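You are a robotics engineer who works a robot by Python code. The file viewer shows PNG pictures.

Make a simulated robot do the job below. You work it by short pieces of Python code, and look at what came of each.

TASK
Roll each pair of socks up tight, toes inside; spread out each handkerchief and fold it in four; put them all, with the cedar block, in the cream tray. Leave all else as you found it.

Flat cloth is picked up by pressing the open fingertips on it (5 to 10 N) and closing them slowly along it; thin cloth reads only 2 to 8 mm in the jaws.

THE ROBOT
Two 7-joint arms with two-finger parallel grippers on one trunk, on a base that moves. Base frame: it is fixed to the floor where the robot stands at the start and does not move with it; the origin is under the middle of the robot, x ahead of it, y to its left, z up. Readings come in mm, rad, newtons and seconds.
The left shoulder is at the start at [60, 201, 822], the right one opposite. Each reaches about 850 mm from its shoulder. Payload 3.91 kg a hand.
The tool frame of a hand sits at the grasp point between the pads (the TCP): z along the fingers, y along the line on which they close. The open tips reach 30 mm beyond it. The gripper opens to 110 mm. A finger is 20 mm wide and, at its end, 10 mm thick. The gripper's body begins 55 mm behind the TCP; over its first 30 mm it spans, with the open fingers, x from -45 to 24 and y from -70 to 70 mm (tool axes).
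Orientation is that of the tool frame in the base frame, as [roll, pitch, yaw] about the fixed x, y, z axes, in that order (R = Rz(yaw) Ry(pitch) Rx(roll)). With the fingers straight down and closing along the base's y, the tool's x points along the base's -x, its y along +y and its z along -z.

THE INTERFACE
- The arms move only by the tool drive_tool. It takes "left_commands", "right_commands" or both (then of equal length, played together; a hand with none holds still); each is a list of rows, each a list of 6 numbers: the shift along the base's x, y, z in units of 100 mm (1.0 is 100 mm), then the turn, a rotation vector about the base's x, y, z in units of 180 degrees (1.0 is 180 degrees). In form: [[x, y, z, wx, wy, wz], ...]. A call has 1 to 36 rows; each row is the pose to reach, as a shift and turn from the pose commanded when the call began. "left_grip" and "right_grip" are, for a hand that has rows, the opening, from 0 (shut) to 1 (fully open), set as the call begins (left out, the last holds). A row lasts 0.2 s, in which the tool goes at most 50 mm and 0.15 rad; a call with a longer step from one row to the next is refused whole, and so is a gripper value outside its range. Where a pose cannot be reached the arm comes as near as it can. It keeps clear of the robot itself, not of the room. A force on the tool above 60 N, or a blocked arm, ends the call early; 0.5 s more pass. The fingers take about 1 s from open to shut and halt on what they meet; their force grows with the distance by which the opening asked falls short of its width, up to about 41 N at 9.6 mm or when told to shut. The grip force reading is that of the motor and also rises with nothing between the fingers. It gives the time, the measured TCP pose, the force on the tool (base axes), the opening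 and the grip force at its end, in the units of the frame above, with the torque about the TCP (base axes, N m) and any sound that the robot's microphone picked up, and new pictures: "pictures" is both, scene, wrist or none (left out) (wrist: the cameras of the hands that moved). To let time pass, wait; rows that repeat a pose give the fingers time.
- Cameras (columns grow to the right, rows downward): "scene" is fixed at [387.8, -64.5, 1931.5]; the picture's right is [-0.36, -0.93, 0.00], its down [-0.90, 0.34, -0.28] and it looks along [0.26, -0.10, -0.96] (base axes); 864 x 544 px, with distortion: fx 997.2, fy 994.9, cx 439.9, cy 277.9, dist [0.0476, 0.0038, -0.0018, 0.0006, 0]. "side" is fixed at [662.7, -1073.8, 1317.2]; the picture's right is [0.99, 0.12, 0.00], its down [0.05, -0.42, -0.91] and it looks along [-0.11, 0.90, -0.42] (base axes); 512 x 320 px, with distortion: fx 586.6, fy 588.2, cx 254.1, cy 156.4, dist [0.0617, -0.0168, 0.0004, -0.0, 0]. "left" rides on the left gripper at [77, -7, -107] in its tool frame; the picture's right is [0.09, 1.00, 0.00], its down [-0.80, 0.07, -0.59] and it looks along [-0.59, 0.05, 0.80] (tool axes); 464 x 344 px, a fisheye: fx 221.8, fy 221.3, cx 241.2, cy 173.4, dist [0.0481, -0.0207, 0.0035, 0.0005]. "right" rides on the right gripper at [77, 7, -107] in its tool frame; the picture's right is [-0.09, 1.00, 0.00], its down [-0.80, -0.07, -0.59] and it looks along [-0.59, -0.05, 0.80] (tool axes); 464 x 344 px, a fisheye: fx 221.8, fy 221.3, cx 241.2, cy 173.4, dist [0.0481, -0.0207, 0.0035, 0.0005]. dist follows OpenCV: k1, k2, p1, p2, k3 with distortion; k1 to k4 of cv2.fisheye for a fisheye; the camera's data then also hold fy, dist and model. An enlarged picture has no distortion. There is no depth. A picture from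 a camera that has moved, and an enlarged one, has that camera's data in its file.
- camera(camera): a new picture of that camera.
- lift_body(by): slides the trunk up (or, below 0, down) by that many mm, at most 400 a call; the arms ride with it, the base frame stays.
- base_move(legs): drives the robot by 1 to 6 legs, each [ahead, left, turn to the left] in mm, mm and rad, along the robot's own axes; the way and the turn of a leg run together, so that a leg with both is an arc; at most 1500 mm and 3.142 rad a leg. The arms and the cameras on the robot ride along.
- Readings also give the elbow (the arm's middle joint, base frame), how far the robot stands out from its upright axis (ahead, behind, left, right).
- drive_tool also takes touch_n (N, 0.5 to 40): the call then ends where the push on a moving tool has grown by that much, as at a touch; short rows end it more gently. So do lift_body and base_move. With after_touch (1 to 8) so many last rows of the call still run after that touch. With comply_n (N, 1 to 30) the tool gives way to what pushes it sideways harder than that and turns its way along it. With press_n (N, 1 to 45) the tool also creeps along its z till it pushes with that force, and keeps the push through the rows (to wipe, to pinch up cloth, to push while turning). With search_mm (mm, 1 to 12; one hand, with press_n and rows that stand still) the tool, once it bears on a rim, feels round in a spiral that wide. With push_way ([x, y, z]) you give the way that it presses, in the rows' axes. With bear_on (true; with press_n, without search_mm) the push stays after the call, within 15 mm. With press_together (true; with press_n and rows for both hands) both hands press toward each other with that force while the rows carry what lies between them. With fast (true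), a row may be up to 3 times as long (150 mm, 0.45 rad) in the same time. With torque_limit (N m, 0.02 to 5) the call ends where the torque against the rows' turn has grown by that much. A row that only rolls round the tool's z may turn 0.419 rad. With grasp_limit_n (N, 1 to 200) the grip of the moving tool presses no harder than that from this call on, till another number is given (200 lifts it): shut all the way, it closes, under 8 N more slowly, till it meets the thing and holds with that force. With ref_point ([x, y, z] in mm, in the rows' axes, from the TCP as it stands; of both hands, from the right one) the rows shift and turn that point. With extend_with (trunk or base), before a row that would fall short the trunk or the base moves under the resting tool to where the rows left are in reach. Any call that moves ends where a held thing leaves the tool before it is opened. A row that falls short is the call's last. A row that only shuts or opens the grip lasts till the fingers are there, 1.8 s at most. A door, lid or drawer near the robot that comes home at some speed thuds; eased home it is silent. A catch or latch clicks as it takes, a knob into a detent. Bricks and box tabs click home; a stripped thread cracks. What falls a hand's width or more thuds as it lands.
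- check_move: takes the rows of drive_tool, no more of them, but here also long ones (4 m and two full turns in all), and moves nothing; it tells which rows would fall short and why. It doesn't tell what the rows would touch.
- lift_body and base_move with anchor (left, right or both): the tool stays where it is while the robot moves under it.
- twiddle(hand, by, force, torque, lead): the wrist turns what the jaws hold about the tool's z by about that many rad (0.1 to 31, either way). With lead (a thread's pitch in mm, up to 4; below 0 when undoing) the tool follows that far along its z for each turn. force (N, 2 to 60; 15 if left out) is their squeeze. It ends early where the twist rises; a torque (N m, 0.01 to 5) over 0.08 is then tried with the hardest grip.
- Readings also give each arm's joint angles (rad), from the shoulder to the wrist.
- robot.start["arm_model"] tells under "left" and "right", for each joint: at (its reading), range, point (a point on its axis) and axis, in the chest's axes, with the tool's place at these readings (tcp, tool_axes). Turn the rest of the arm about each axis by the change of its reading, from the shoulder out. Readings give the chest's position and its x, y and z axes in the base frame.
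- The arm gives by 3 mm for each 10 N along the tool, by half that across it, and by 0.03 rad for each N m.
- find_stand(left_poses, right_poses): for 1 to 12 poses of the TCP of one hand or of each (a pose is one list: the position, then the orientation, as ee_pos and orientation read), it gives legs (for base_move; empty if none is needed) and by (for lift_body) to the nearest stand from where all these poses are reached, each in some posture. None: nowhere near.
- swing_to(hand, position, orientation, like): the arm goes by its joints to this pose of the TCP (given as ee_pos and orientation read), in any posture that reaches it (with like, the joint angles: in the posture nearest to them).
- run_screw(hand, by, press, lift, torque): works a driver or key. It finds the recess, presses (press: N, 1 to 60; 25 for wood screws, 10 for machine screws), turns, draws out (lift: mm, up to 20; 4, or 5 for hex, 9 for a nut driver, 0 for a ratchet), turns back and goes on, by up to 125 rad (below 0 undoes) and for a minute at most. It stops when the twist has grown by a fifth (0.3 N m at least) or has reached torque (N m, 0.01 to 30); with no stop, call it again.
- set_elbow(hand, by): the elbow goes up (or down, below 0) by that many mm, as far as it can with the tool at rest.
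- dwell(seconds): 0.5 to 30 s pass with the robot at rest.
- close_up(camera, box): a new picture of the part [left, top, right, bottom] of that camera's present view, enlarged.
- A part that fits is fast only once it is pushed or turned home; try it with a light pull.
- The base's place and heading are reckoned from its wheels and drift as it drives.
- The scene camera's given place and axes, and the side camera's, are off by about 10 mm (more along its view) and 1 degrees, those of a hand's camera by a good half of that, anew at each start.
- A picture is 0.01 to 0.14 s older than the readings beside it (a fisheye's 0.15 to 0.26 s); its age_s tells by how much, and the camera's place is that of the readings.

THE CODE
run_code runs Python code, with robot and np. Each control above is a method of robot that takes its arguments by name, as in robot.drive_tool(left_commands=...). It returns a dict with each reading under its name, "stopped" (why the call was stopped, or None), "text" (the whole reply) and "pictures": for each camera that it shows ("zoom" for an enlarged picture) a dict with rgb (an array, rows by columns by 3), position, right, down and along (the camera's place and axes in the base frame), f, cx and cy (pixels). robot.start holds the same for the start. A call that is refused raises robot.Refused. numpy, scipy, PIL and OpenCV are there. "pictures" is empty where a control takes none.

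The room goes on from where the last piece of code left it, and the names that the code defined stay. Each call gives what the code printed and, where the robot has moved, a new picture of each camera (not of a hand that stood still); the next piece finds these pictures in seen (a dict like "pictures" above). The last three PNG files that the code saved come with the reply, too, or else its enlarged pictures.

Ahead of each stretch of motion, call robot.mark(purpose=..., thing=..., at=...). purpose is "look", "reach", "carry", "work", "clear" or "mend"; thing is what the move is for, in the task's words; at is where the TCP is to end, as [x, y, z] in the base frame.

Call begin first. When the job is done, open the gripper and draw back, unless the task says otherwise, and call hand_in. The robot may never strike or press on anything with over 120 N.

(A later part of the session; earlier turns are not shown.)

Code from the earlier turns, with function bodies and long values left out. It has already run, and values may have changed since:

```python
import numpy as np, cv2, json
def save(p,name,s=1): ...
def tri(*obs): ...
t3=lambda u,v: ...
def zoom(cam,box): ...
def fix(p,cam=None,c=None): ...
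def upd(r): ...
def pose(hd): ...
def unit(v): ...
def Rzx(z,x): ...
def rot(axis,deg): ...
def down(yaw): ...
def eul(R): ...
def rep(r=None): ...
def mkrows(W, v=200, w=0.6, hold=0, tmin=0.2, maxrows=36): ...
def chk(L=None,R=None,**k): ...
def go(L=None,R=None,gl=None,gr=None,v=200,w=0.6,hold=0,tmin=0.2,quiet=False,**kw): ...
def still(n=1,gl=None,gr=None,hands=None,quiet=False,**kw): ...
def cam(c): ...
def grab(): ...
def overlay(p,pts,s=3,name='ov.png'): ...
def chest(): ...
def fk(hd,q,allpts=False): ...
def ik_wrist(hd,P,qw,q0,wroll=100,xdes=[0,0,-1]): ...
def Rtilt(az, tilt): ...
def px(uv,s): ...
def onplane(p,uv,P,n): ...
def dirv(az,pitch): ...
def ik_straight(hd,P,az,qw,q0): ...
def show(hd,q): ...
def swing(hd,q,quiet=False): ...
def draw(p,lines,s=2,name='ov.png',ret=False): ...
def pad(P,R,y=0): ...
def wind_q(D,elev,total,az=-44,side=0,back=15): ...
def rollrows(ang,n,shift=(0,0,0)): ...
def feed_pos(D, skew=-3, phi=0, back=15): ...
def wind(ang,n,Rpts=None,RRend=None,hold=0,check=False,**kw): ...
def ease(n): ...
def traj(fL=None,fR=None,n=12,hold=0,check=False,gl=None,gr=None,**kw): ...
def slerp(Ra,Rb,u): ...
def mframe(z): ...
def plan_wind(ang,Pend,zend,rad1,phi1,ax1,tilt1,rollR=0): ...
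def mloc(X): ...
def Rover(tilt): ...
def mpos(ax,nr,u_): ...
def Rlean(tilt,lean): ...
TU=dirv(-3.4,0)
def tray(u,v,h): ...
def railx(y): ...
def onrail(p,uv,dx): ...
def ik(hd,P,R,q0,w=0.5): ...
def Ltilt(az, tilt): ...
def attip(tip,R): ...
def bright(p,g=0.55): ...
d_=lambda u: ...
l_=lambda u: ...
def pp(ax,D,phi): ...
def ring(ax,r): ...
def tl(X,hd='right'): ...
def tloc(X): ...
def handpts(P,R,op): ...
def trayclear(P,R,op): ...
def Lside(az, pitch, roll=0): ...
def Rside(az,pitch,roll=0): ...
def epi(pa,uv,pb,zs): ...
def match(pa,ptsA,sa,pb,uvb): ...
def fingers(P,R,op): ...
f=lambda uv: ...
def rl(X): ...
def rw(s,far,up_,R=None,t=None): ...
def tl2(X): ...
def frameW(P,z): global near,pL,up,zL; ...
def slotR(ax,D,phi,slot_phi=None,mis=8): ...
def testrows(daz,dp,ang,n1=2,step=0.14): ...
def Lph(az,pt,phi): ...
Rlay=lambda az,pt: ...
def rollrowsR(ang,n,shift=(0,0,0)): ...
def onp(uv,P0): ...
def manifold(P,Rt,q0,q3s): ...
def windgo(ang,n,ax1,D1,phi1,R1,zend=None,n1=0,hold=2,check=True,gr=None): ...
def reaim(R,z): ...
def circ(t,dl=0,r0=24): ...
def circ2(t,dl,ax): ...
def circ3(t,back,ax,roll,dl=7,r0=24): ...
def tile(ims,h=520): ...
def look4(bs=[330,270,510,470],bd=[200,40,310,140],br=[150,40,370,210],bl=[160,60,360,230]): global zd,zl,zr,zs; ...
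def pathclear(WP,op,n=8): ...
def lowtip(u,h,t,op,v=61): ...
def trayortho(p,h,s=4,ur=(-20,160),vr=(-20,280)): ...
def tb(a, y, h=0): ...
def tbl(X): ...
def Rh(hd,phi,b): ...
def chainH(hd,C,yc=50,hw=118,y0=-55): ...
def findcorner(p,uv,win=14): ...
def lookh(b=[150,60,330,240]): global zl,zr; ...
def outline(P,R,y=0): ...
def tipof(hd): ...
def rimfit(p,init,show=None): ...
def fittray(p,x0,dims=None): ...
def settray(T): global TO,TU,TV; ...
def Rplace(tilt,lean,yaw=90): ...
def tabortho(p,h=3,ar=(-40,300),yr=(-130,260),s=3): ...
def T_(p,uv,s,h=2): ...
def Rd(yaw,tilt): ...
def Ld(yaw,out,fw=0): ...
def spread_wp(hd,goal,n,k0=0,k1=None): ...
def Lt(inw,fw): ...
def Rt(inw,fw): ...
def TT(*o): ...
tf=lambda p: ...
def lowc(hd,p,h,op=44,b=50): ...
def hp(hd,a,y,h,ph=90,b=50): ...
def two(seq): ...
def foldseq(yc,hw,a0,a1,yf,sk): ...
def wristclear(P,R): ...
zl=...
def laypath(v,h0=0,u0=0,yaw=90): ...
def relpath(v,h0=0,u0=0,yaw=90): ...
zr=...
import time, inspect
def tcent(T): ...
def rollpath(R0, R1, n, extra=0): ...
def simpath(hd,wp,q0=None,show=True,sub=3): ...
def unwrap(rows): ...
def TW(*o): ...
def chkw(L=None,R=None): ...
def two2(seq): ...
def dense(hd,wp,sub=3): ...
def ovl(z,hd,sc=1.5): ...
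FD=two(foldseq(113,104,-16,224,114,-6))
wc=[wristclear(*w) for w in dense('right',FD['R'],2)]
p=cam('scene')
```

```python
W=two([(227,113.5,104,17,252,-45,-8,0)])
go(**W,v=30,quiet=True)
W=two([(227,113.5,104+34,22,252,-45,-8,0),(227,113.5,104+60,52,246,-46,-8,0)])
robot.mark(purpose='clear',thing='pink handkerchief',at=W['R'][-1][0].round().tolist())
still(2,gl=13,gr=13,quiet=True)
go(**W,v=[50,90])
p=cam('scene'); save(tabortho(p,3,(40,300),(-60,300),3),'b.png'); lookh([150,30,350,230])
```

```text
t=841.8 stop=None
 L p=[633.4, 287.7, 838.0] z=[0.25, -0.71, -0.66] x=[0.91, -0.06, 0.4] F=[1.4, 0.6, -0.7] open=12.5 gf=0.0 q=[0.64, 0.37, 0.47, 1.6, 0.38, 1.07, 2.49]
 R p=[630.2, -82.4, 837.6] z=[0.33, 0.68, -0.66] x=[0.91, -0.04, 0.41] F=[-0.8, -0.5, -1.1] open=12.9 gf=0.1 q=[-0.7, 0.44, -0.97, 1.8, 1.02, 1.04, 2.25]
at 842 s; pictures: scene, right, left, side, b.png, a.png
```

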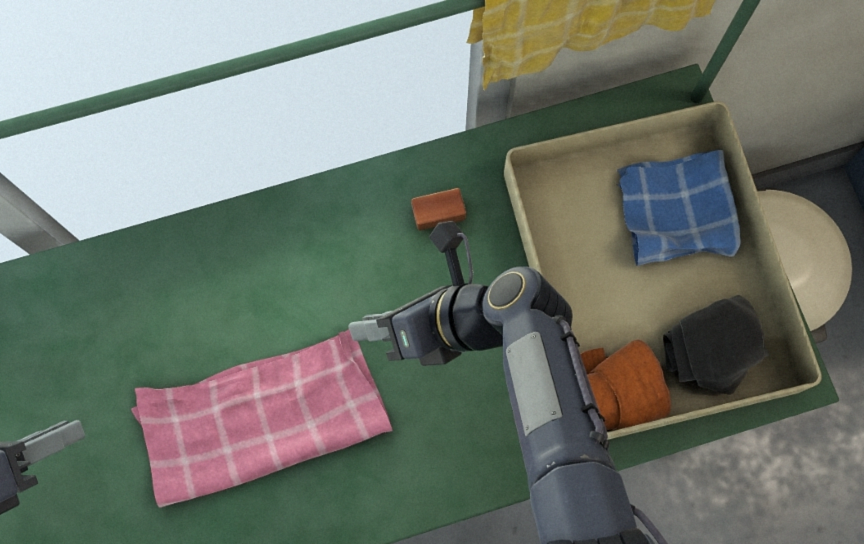

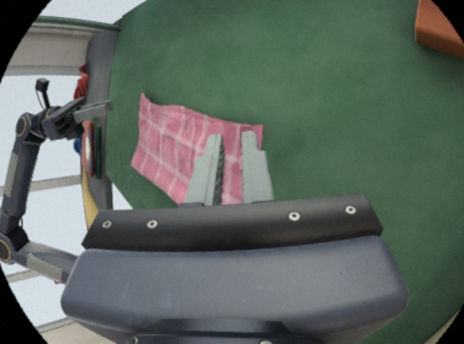

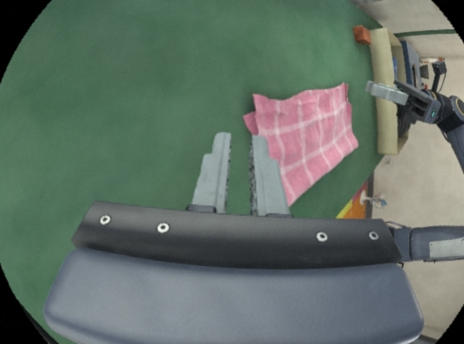

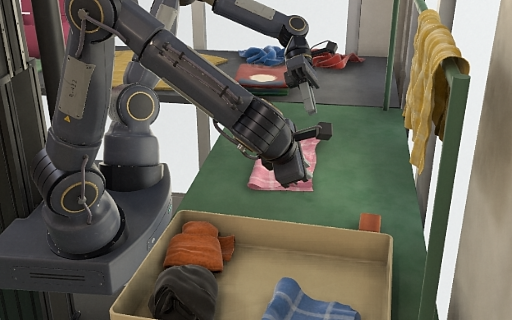

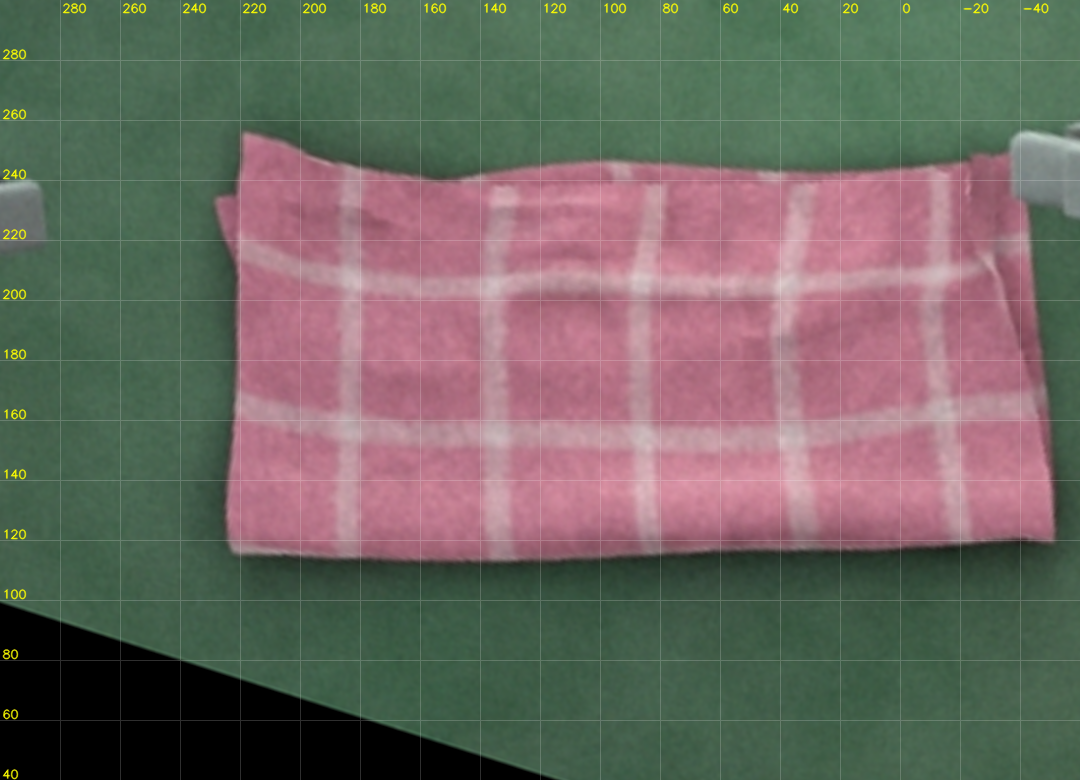

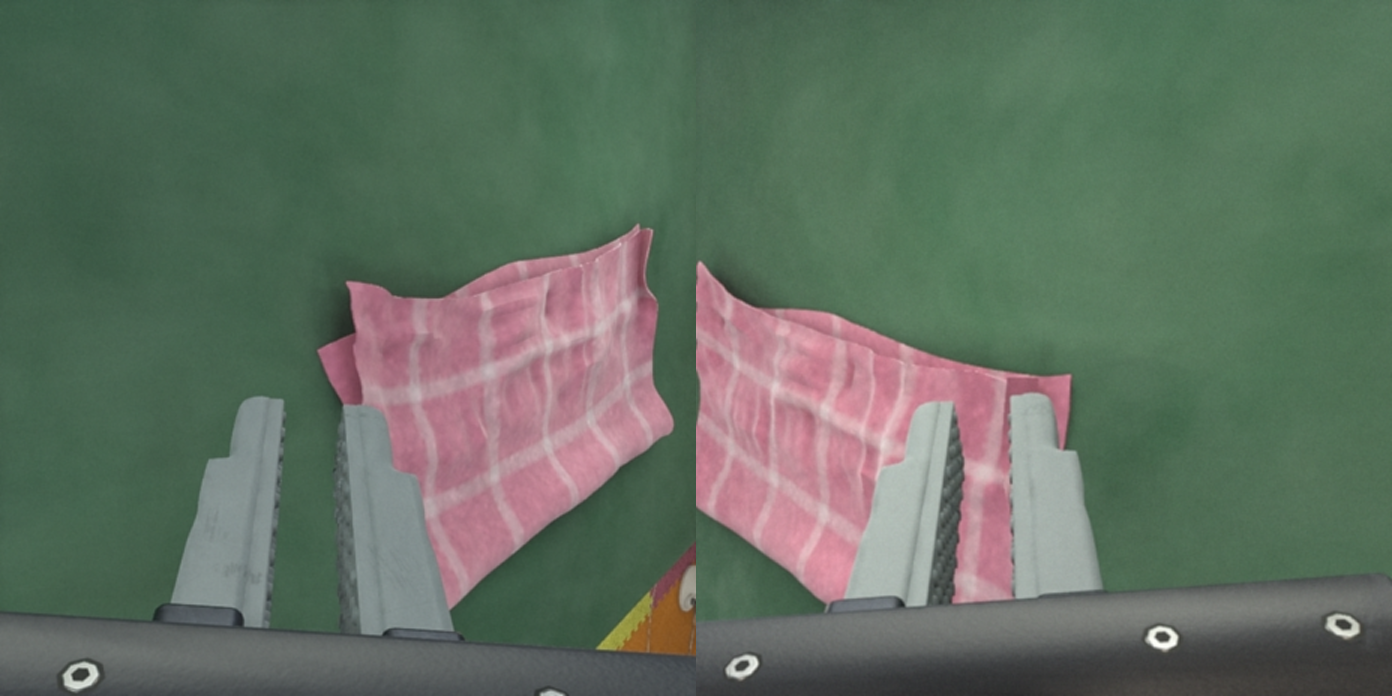

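```python
Rg=Rd(0,0); Pg=tb(177,87,42)
for ex in(-1,0,1): print(ex,rollpath(pose('right')[1],Rg,4,ex)[1])
n=5; ex=0 if rollpath(pose('right')[1],Rg,4,0)[1]<0 else -1
Rs,ro=rollpath(pose('right')[1],Rg,n,ex); print(ro)
P0=pose('right')[0]
WR=[(P0+(Pg-P0)*u+np.array([0,0,dz]),R_) for u,dz,R_ in zip([.15,.42,.7,.92,1],[22,38,42,30,0],Rs)]
print([tbl(P+30*R_[:,2]).tolist() for P,R_ in WR])
print([round(min(tbl(x)[2] for f in fingers(P,R_,84) for x in f)) for P,R_ in dense('right',WR,2)])
_=simpath('right',WR); chkw(None,WR)
```

```text
-1 -530.1152631424651
0 -170.11526314246504
1 189.88473685753496
-170.11526314246504
[[226.0, -30.0, 65.0], [211.0, 9.0, 70.0], [196.0, 49.0, 64.0], [183.0, 79.0, 45.0], [177.0, 87.0, 12.0]]
[29, 46, 58, 61, 54, 50, 42, 36, 24, 12]
r [-0.84  0.41 -0.95  1.73  0.75  0.99  1.97] 0.0 elbow [ 286. -156. 1147.] wrist [ 569. -171. 1011.]
r [-0.96  0.45 -0.9   1.67  0.51  1.    1.71] 0.0 elbow [ 278. -138. 1149.] wrist [ 570. -103. 1038.]
r [-1.01  0.53 -0.79  1.59  0.32  1.06  1.39] 0.0 elbow [ 284. -110. 1146.] wrist [ 572.  -30. 1048.]
r [-1.    0.63 -0.66  1.49  0.18  1.15  1.  ] 0.0 elbow [ 302.  -81. 1136.] wrist [ 578.   35. 1038.]
r [-0.93  0.74 -0.52  1.42  0.04  1.23  0.54] 0.0 elbow [ 329.  -59. 1119.] wrist [ 589.   78. 1009.]
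every row is in reach
at 842 s; pictures: scene, side
```

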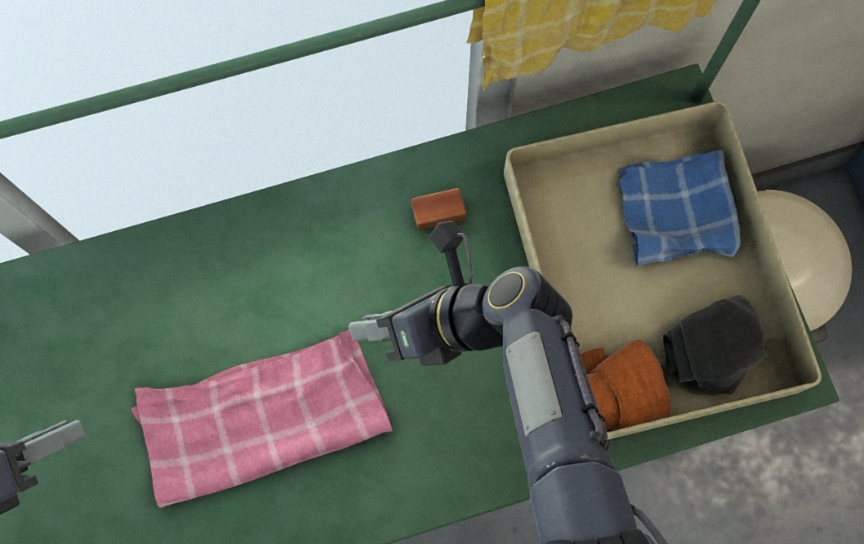

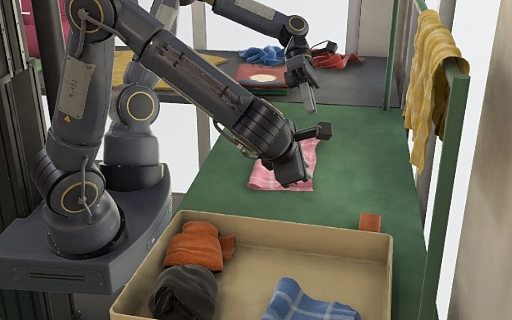

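```python
WR[-1]=(tb(177,87,37),Rg)
robot.mark(purpose='reach',thing='pink handkerchief',at=WR[-1][0].round().tolist())
go(R=WR,gr=84,v=[150,150,150,120,60],w=0.7)
zr=zoom('right',[60,0,404,230]); p=cam('scene')
save(tile([zr['rgb']],696),'a.png'); save(tabortho(p,3,(40,300),(-80,280),3),'b.png')
```

```text
t=846.9 stop=None
 L p=[633.3, 288.0, 837.7] z=[0.25, -0.71, -0.66] x=[0.91, -0.06, 0.4] F=[1.4, 0.6, -0.6] open=12.5 gf=0.1 q=[0.64, 0.37, 0.47, 1.61, 0.38, 1.07, 2.49]
 R p=[588.8, 78.5, 803.7] z=[-0.0, -0.01, -1.0] x=[-1.0, 0.05, 0.0] F=[0.0, 0.0, -0.6] open=84.2 gf=0.2 q=[-0.93, 0.74, -0.52, 1.43, 0.04, 1.22, 0.55]
at 847 s; pictures: scene, right, side, a.png, b.png
```

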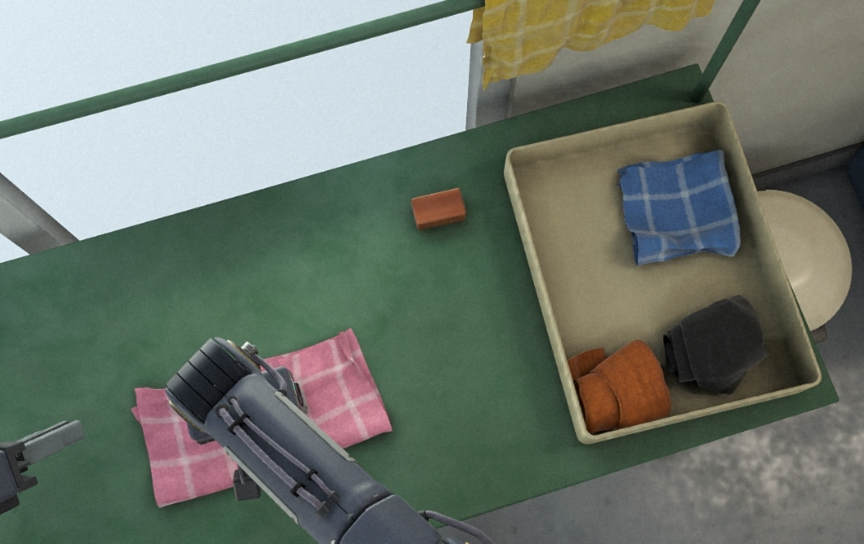

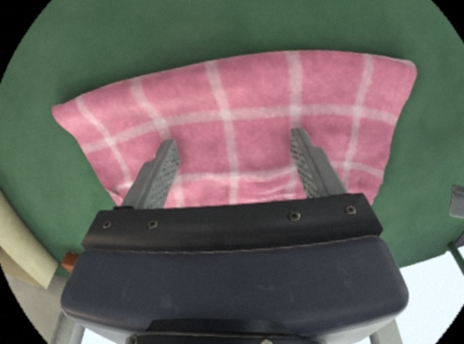

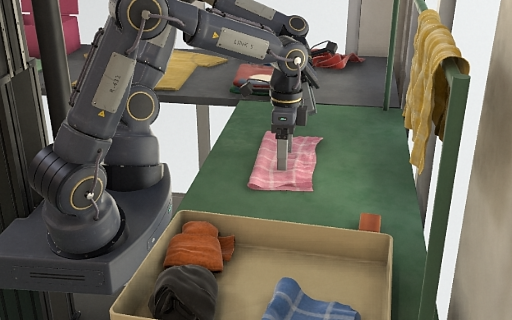

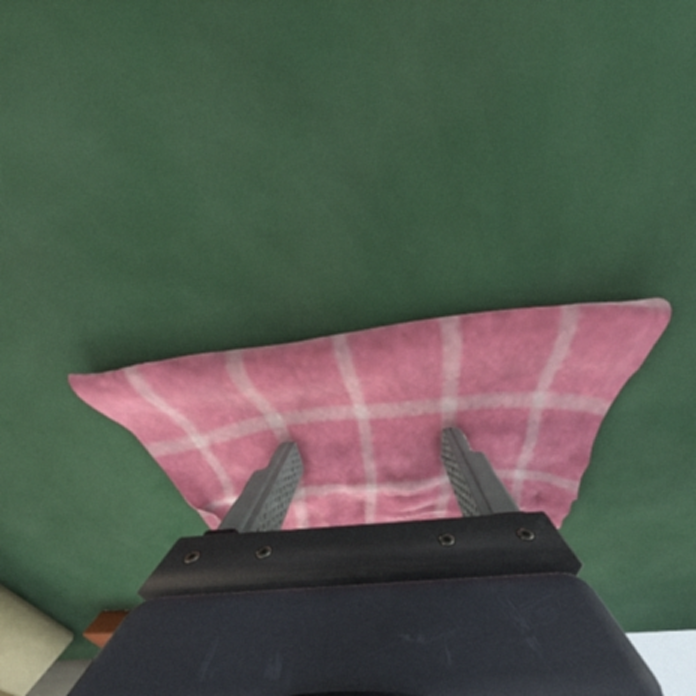

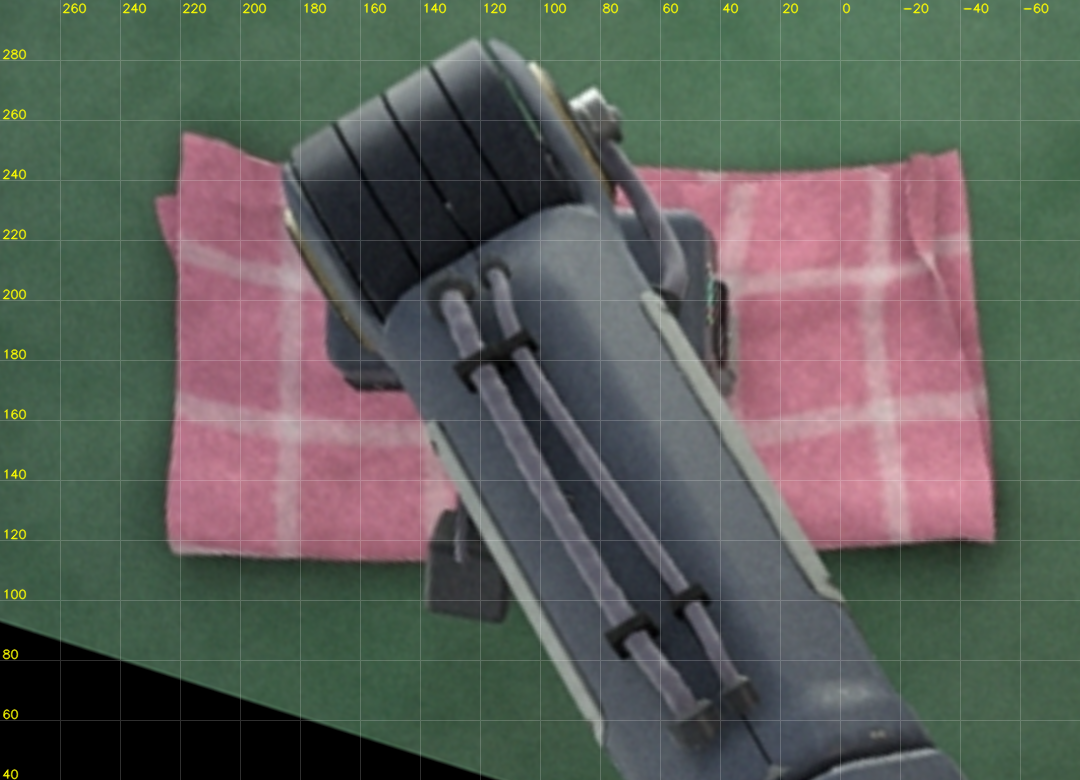

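```python
robot.mark(purpose='work',thing='fold pink handkerchief in four',at=tb(177,87,75).round().tolist())
still(3,hands=['right'],press_n=8)
still(6,gr=0,press_n=8)
P,R=pose('right'); go(R=[(P+[0,0,45],Rg)],v=60)
zr=zoom('right',[100,20,364,230]); zs=zoom('side',[220,100,350,210])
save(tile([zr['rgb'],zs['rgb']],600),'a.png')
```

```text
t=847.7 stop=None
 L p=[633.1, 287.8, 837.7] z=[0.25, -0.71, -0.66] x=[0.91, -0.06, 0.4] F=[1.3, 0.7, -0.5] open=12.5 gf=0.1 q=[0.64, 0.37, 0.47, 1.61, 0.38, 1.06, 2.49]
 R p=[589.2, 78.3, 801.6] z=[-0.0, -0.0, -1.0] x=[-1.0, 0.06, 0.0] F=[0.1, -1.2, 10.1] open=84.2 gf=0.0 q=[-0.93, 0.74, -0.52, 1.44, 0.04, 1.2, 0.54]
t=853.9 stop=None
 L p=[633.3, 287.9, 837.8] z=[0.25, -0.71, -0.66] x=[0.91, -0.06, 0.4] F=[1.3, 0.7, -0.6] open=12.5 gf=0.0 q=[0.64, 0.37, 0.47, 1.6, 0.38, 1.07, 2.49]
 R p=[589.6, 78.3, 801.7] z=[0.0, -0.0, -1.0] x=[-1.0, 0.05, -0.0] F=[0.2, -0.5, 7.8] open=4.0 gf=6.6 q=[-0.93, 0.74, -0.52, 1.44, 0.04, 1.2, 0.54]
t=855.2 stop=None
 L p=[633.3, 288.0, 837.8] z=[0.25, -0.71, -0.66] x=[0.91, -0.06, 0.4] F=[1.4, 0.5, -0.7] open=12.5 gf=0.1 q=[0.64, 0.37, 0.47, 1.6, 0.38, 1.07, 2.49]
 R p=[589.0, 78.4, 842.6] z=[-0.01, 0.0, -1.0] x=[-1.0, 0.05, 0.01] F=[-0.5, 0.5, -0.3] open=3.6 gf=5.5 q=[-0.94, 0.71, -0.52, 1.35, 0.03, 1.33, 0.55]
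at 855 s; pictures: scene, right, side, a.png
```

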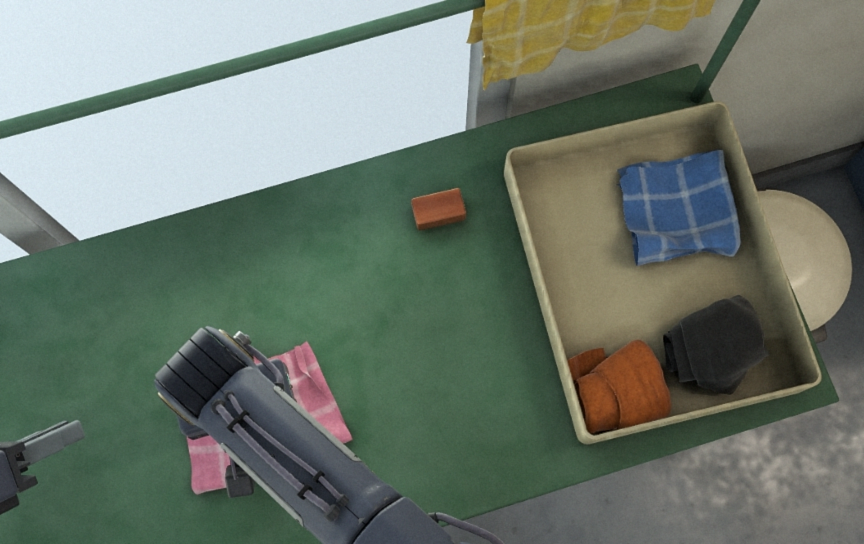

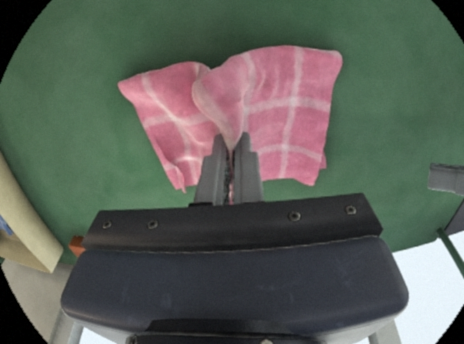

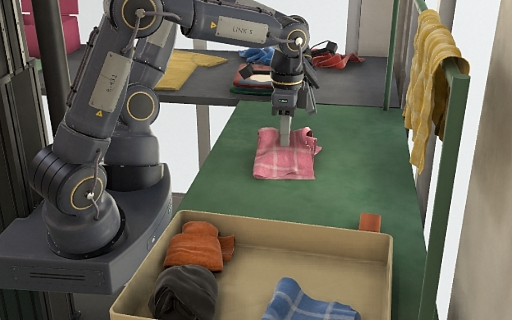

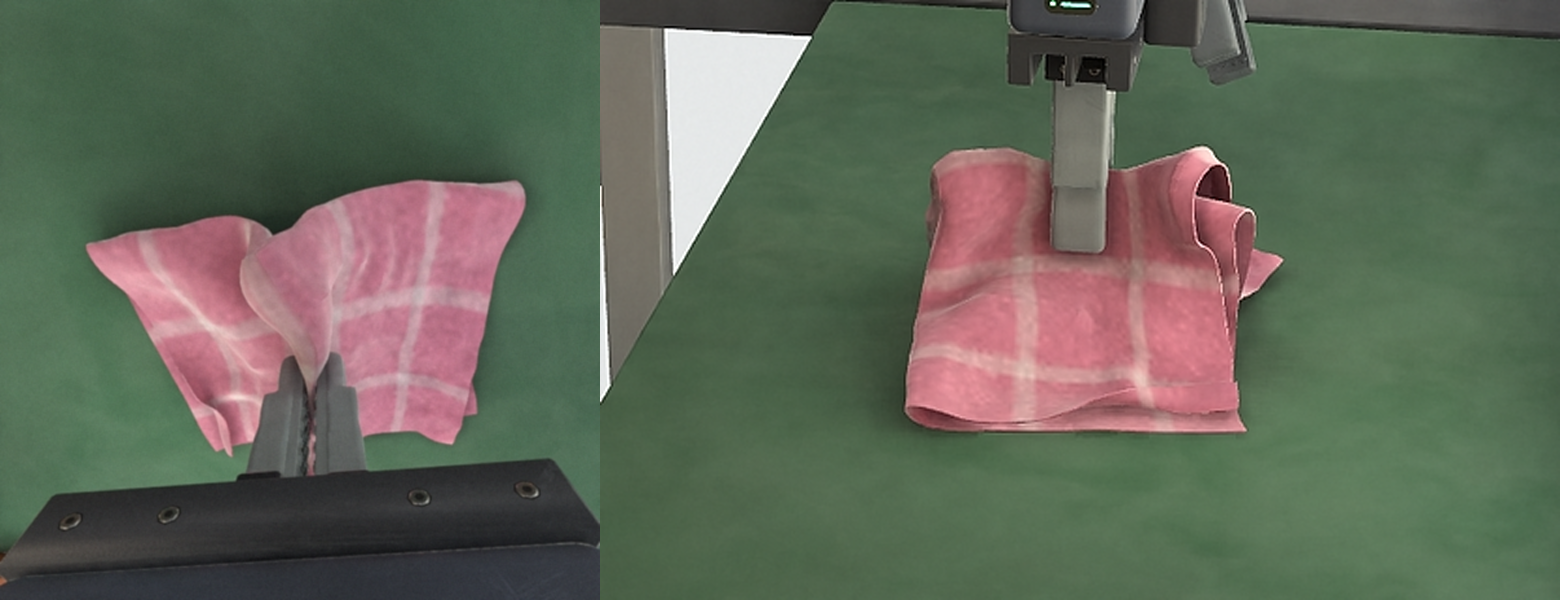

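```python
r=still(1,gr=0); print(r['text'][:1500])
zs=zoom('side',[240,105,330,185]); zl=zoom('left',[230,40,400,210])
save(tile([zl['rgb'],zs['rgb']],600),'a.png')
```

```text
t=855.5 stop=None
 L p=[633.4, 287.9, 837.8] z=[0.25, -0.71, -0.66] x=[0.91, -0.06, 0.4] F=[1.5, 0.5, -0.5] open=12.5 gf=0.0 q=[0.64, 0.37, 0.47, 1.61, 0.38, 1.07, 2.49]
 R p=[589.1, 78.4, 842.3] z=[-0.01, -0.0, -1.0] x=[-1.0, 0.05, 0.01] F=[-0.2, 0.6, -0.8] open=3.6 gf=5.6 q=[-0.94, 0.71, -0.52, 1.35, 0.03, 1.33, 0.55]
clock: 855.5
left_ee_pos: [633.4, 287.9, 837.8]
left_orientation: [2.381, -0.412, -0.061]
left_ft_force: [1.5, 0.5, -0.5]
left_mean force: [1.35, 0.57, -0.67]
left_ft_torque: [-0.13, 0.11, -0.13]
left_opening: 12.5
left_gripper_force: 0.0
left_joint angles: [0.639, 0.372, 0.471, 1.606, 0.38, 1.066, 2.491]
left_elbow: [292.0, 433.0, 1093.0]
right_ee_pos: [589.1, 78.4, 842.3]
right_orientation: [-3.14, -0.009, 3.091]
right_ft_force: [-0.2, 0.6, -0.8]
right_mean force: [-0.29, 0.51, -0.57]
right_ft_torque: [-0.06, 0.0, -0.02]
right_opening: 3.6
right_gripper_force: 5.6
right_joint angles: [-0.942, 0.707, -0.517, 1.353, 0.026, 1.332, 0.55]
right_elbow: [323.0, -68.0, 1124.0]
right joints allow a turn about the tool's z of: [3.142, -4.014]
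trunk travel left (down, up): [-266.0, 324.0]
robot x, y, heading: [132.4, 56.3, -0.004]
stands out: [570.0, 290.0, 440.0, 300.0]
chest position: [135.3, 55.6, 821.7]
chest axes: [[1.0, 0.002, -0.0018], [-0.002, 1.0, -0.0011], [0.0018, 0.0011, 1.0]]
at 856 s; pictures: scene, side, a.png
```

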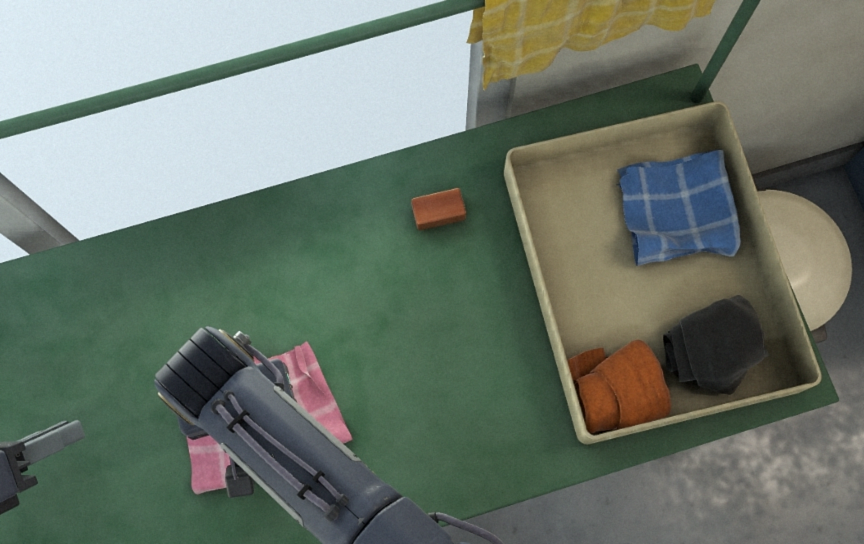

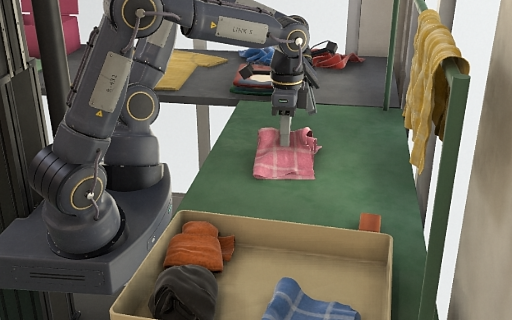

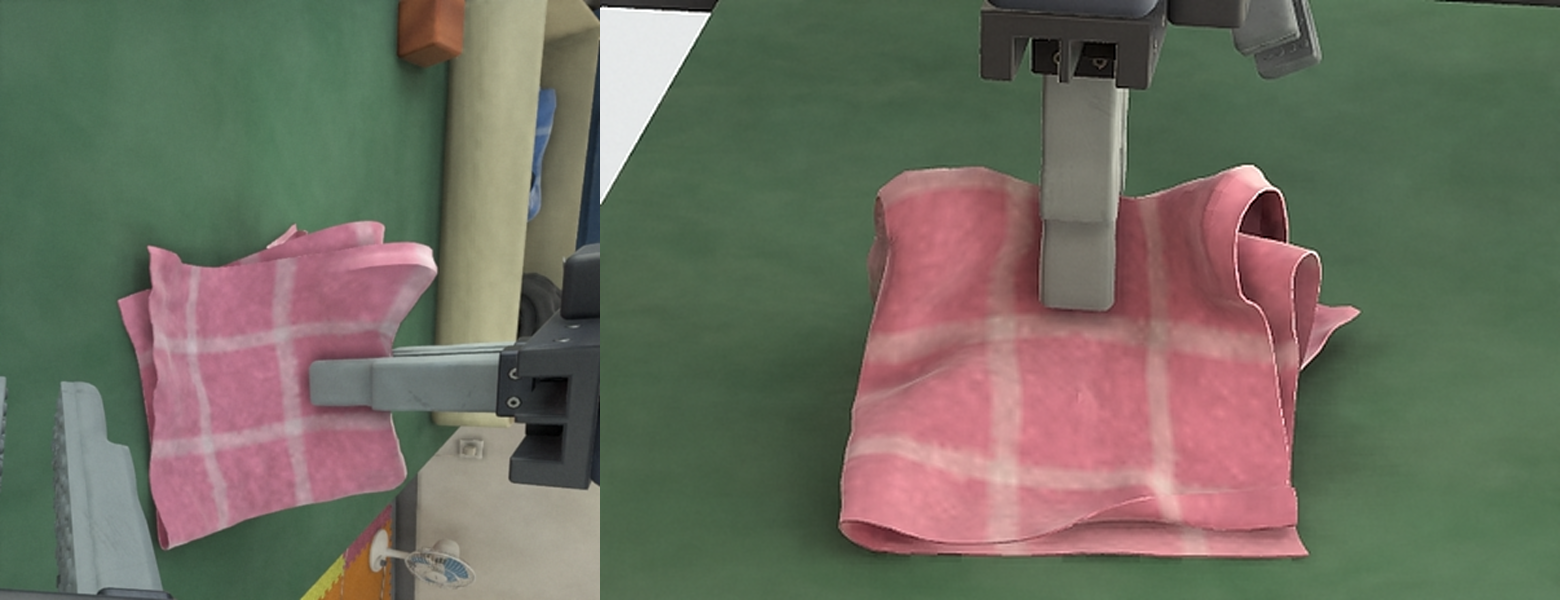

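```python
p=cam('scene'); save(trayortho(p,5,3,(-20,360),(-20,285)),'a.png')
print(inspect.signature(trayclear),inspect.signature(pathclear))
P,R=pose('right')
Y=np.degrees(np.arctan2(TU[1],TU[0]))
UP=[(tb(178,85,130),Rd(10,0)),(tb(190,40,200),Rd(40,4)),(tb(235,-90,215),Rplace(14,0,72))]
LP=laypath(78,4)
print([tloc(P_+30*R_[:,2]).round().tolist() for P_,R_ in UP+LP])
chkw(None,UP+LP+relpath(78,5))
_=simpath('right',UP+LP)
```

```text
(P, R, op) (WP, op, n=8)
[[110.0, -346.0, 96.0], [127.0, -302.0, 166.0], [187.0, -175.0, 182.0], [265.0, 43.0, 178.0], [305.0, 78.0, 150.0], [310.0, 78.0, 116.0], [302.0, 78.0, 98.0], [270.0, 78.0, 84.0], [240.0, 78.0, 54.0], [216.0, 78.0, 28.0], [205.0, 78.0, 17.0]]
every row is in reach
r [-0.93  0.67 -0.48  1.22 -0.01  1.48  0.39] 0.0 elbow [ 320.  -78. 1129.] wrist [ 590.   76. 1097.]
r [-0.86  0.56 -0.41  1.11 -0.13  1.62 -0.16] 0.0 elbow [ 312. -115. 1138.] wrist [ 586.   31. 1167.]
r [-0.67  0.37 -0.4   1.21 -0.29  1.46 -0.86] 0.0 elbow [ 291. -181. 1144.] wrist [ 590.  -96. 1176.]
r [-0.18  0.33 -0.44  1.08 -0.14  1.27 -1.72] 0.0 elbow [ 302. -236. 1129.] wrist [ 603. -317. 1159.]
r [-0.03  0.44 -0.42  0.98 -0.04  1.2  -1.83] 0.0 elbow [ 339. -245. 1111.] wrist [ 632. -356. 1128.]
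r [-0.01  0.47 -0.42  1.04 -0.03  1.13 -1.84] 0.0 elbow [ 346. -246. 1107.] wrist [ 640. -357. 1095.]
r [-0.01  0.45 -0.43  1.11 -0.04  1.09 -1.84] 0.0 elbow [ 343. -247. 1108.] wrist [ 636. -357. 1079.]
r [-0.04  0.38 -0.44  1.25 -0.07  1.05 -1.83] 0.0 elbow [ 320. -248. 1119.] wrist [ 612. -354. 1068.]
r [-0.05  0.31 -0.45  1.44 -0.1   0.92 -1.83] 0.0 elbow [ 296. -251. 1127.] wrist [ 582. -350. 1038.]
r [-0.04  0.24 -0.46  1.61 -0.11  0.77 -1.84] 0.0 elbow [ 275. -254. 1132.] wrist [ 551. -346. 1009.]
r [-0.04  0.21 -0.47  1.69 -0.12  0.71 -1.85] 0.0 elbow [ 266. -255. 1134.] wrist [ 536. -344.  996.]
at 856 s; pictures: scene, side, a.png
```

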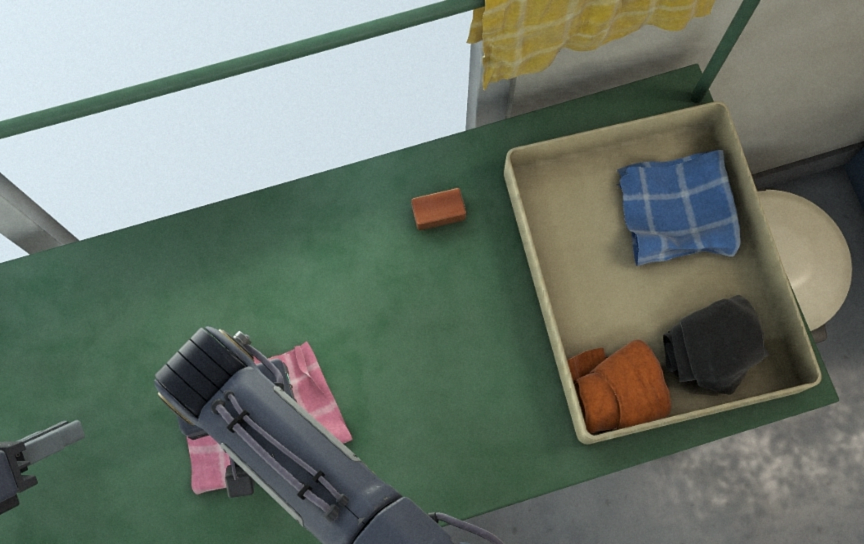

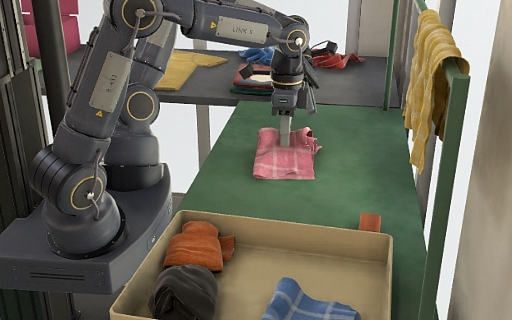

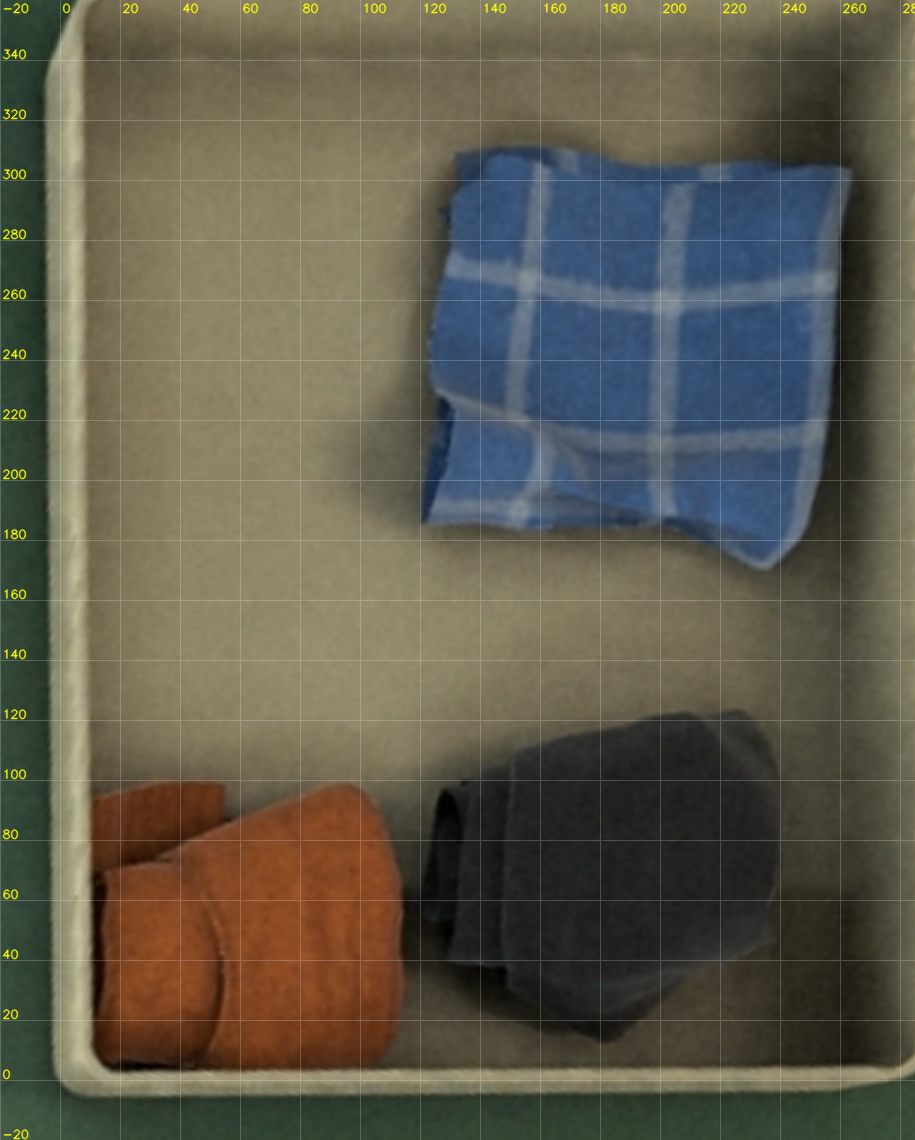

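```python
LP=laypath(74,4)
robot.mark(purpose='carry',thing='pink handkerchief',at=LP[-1][0].round().tolist())
go(R=UP+LP[:2],v=[90,150,170,170,120],w=0.7)
zr=zoom('right',[100,20,364,230]); zs=zoom('side',[270,130,430,310]); zl=zoom('left',[290,20,440,170])
save(tile([zr['rgb'],zl['rgb']],696),'a.png'); save(tile([zs['rgb']],700),'b.png')
```

```text
t=861.2 stop=None
 L p=[633.4, 287.1, 837.9] z=[0.25, -0.71, -0.66] x=[0.91, -0.06, 0.4] F=[1.6, 0.4, -0.6] open=12.5 gf=0.2 q=[0.64, 0.37, 0.47, 1.61, 0.38, 1.07, 2.49]
 R p=[719.4, -363.5, 948.3] z=[0.43, -0.05, -0.9] x=[-0.12, -0.99, -0.0] F=[0.0, 0.1, -1.1] open=3.6 gf=5.0 q=[-0.03, 0.43, -0.41, 0.98, -0.05, 1.2, -1.82]
at 861 s; pictures: scene, right, side, a.png, b.png
```

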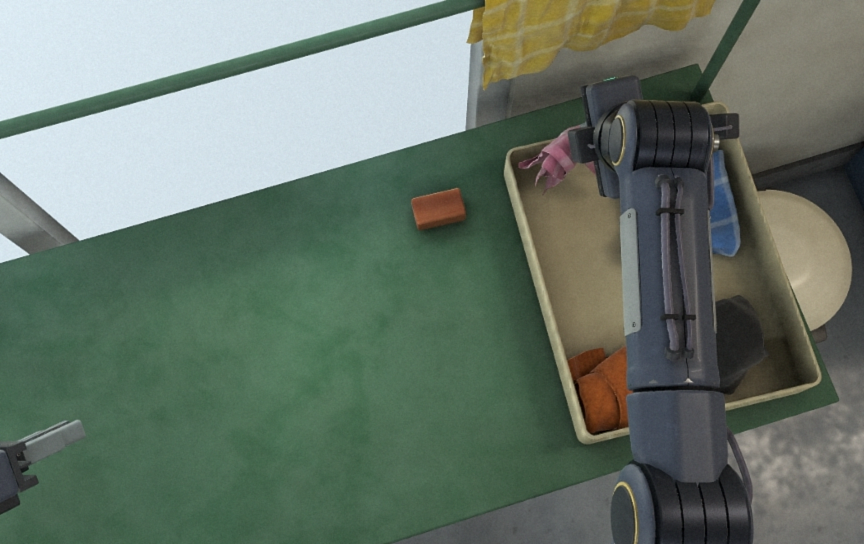

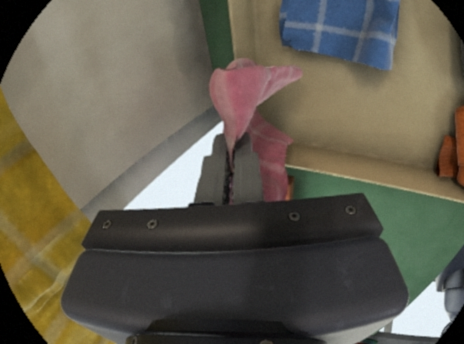

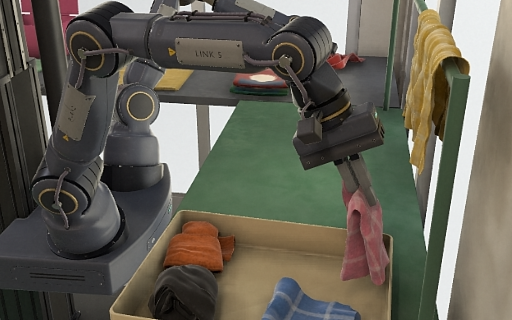

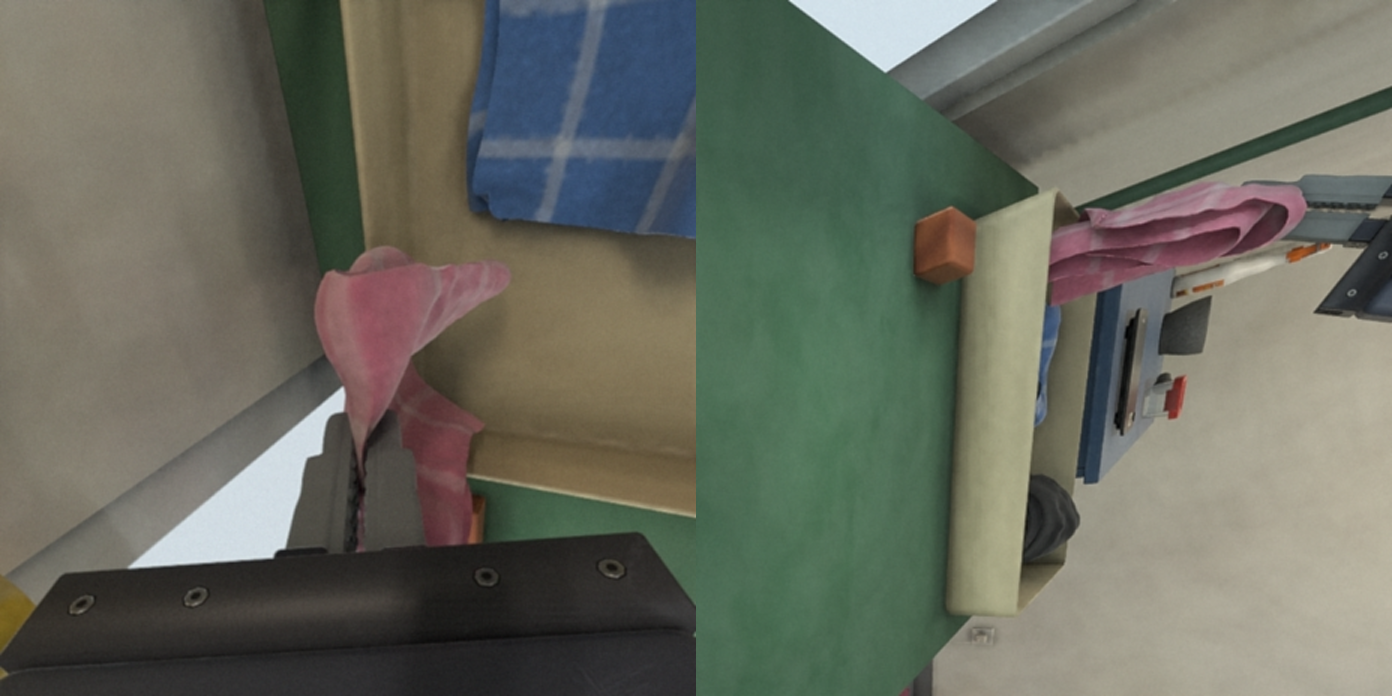

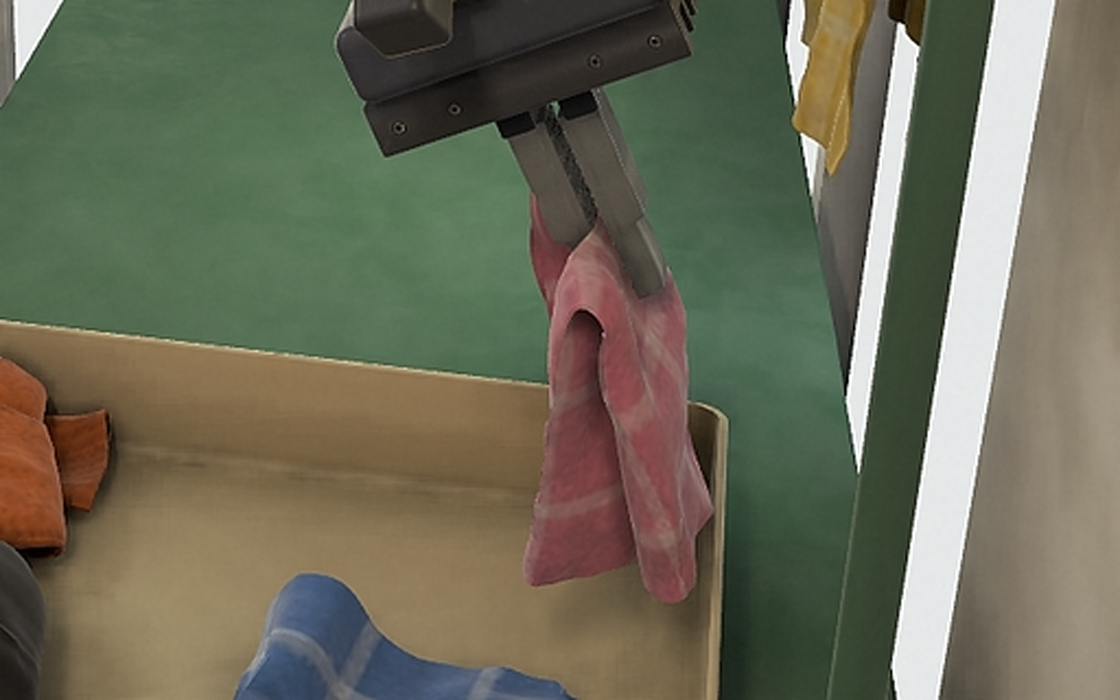

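```python
z1=zoom('scene',[495,115,615,200]); save(tile([z1['rgb']],816),'a.png')
sc_=700/zs['rgb'].shape[0]; print(zs['rgb'].shape)
def TL(*o):
    X,e=tri(*[(fix(p),px(uv,s)) for p,uv,s in o]); return tloc(X).round(),np.round(e,1)
print('near tube end',TL((zr,(510,272),1.5),(zs,(527,583),sc_)))
print('far tube end',TL((zr,(380,248),1.5),(zs,(672,601),sc_)))
print('tip',tloc(tipof('right')).round())
```

```text
(320, 512, 3)
near tube end (array([280., 107.,  37.]), array([1.9, 1.9]))
far tube end (array([336., 123.,  53.]), array([3.2, 3.2]))
tip [305.  75. 150.]
at 861 s; pictures: a.png
```

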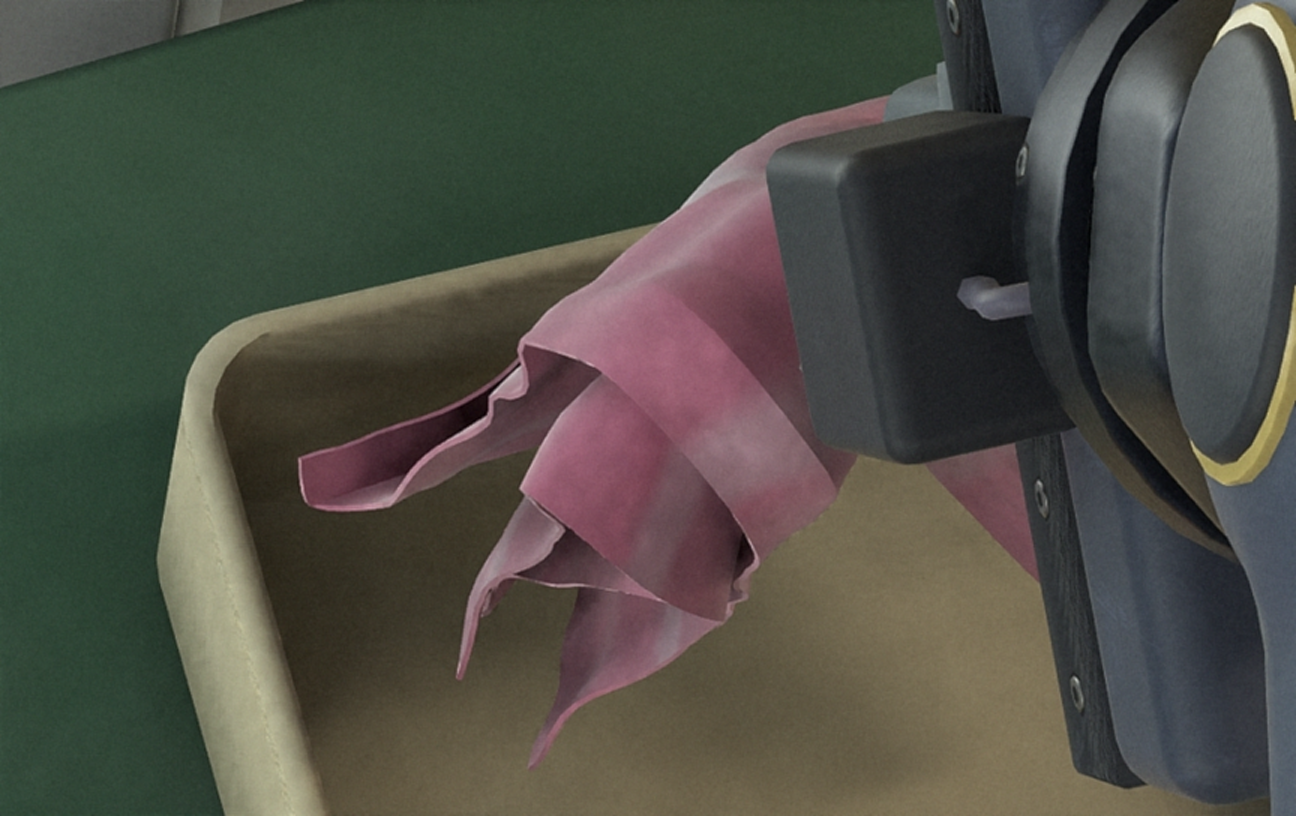

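```python
v_=79
LP=[attip(tray(u,v_,h),Rplace(t,0,90)) for u,h,t in [(308,118,25),(297,103,24),(270,88,22),(240,57,22),(216,29,24),(205,18,25)]]
robot.mark(purpose='carry',thing='pink handkerchief',at=LP[-1][0].round().tolist())
go(R=LP,v=[80,60,70,80,70,45],w=0.7)
zr=zoom('right',[60,0,340,230]); zs=zoom('side',[250,200,410,320]); z1=zoom('scene',[495,115,695,290])
save(tile([zr['rgb'],z1['rgb']],600),'a.png'); save(tile([zs['rgb']],700),'b.png')
```

```text
t=864.4 stop=None
 L p=[633.4, 287.1, 837.9] z=[0.25, -0.71, -0.66] x=[0.91, -0.06, 0.4] F=[1.2, 0.3, -0.6] open=12.5 gf=0.1 q=[0.64, 0.37, 0.47, 1.6, 0.38, 1.07, 2.49]
 R p=[619.6, -355.4, 816.5] z=[0.42, -0.05, -0.91] x=[-0.13, -0.99, 0.0] F=[0.2, 0.3, -0.9] open=3.6 gf=5.9 q=[-0.02, 0.2, -0.44, 1.69, -0.15, 0.71, -1.82]
at 865 s; pictures: scene, right, side, a.png, b.png
```

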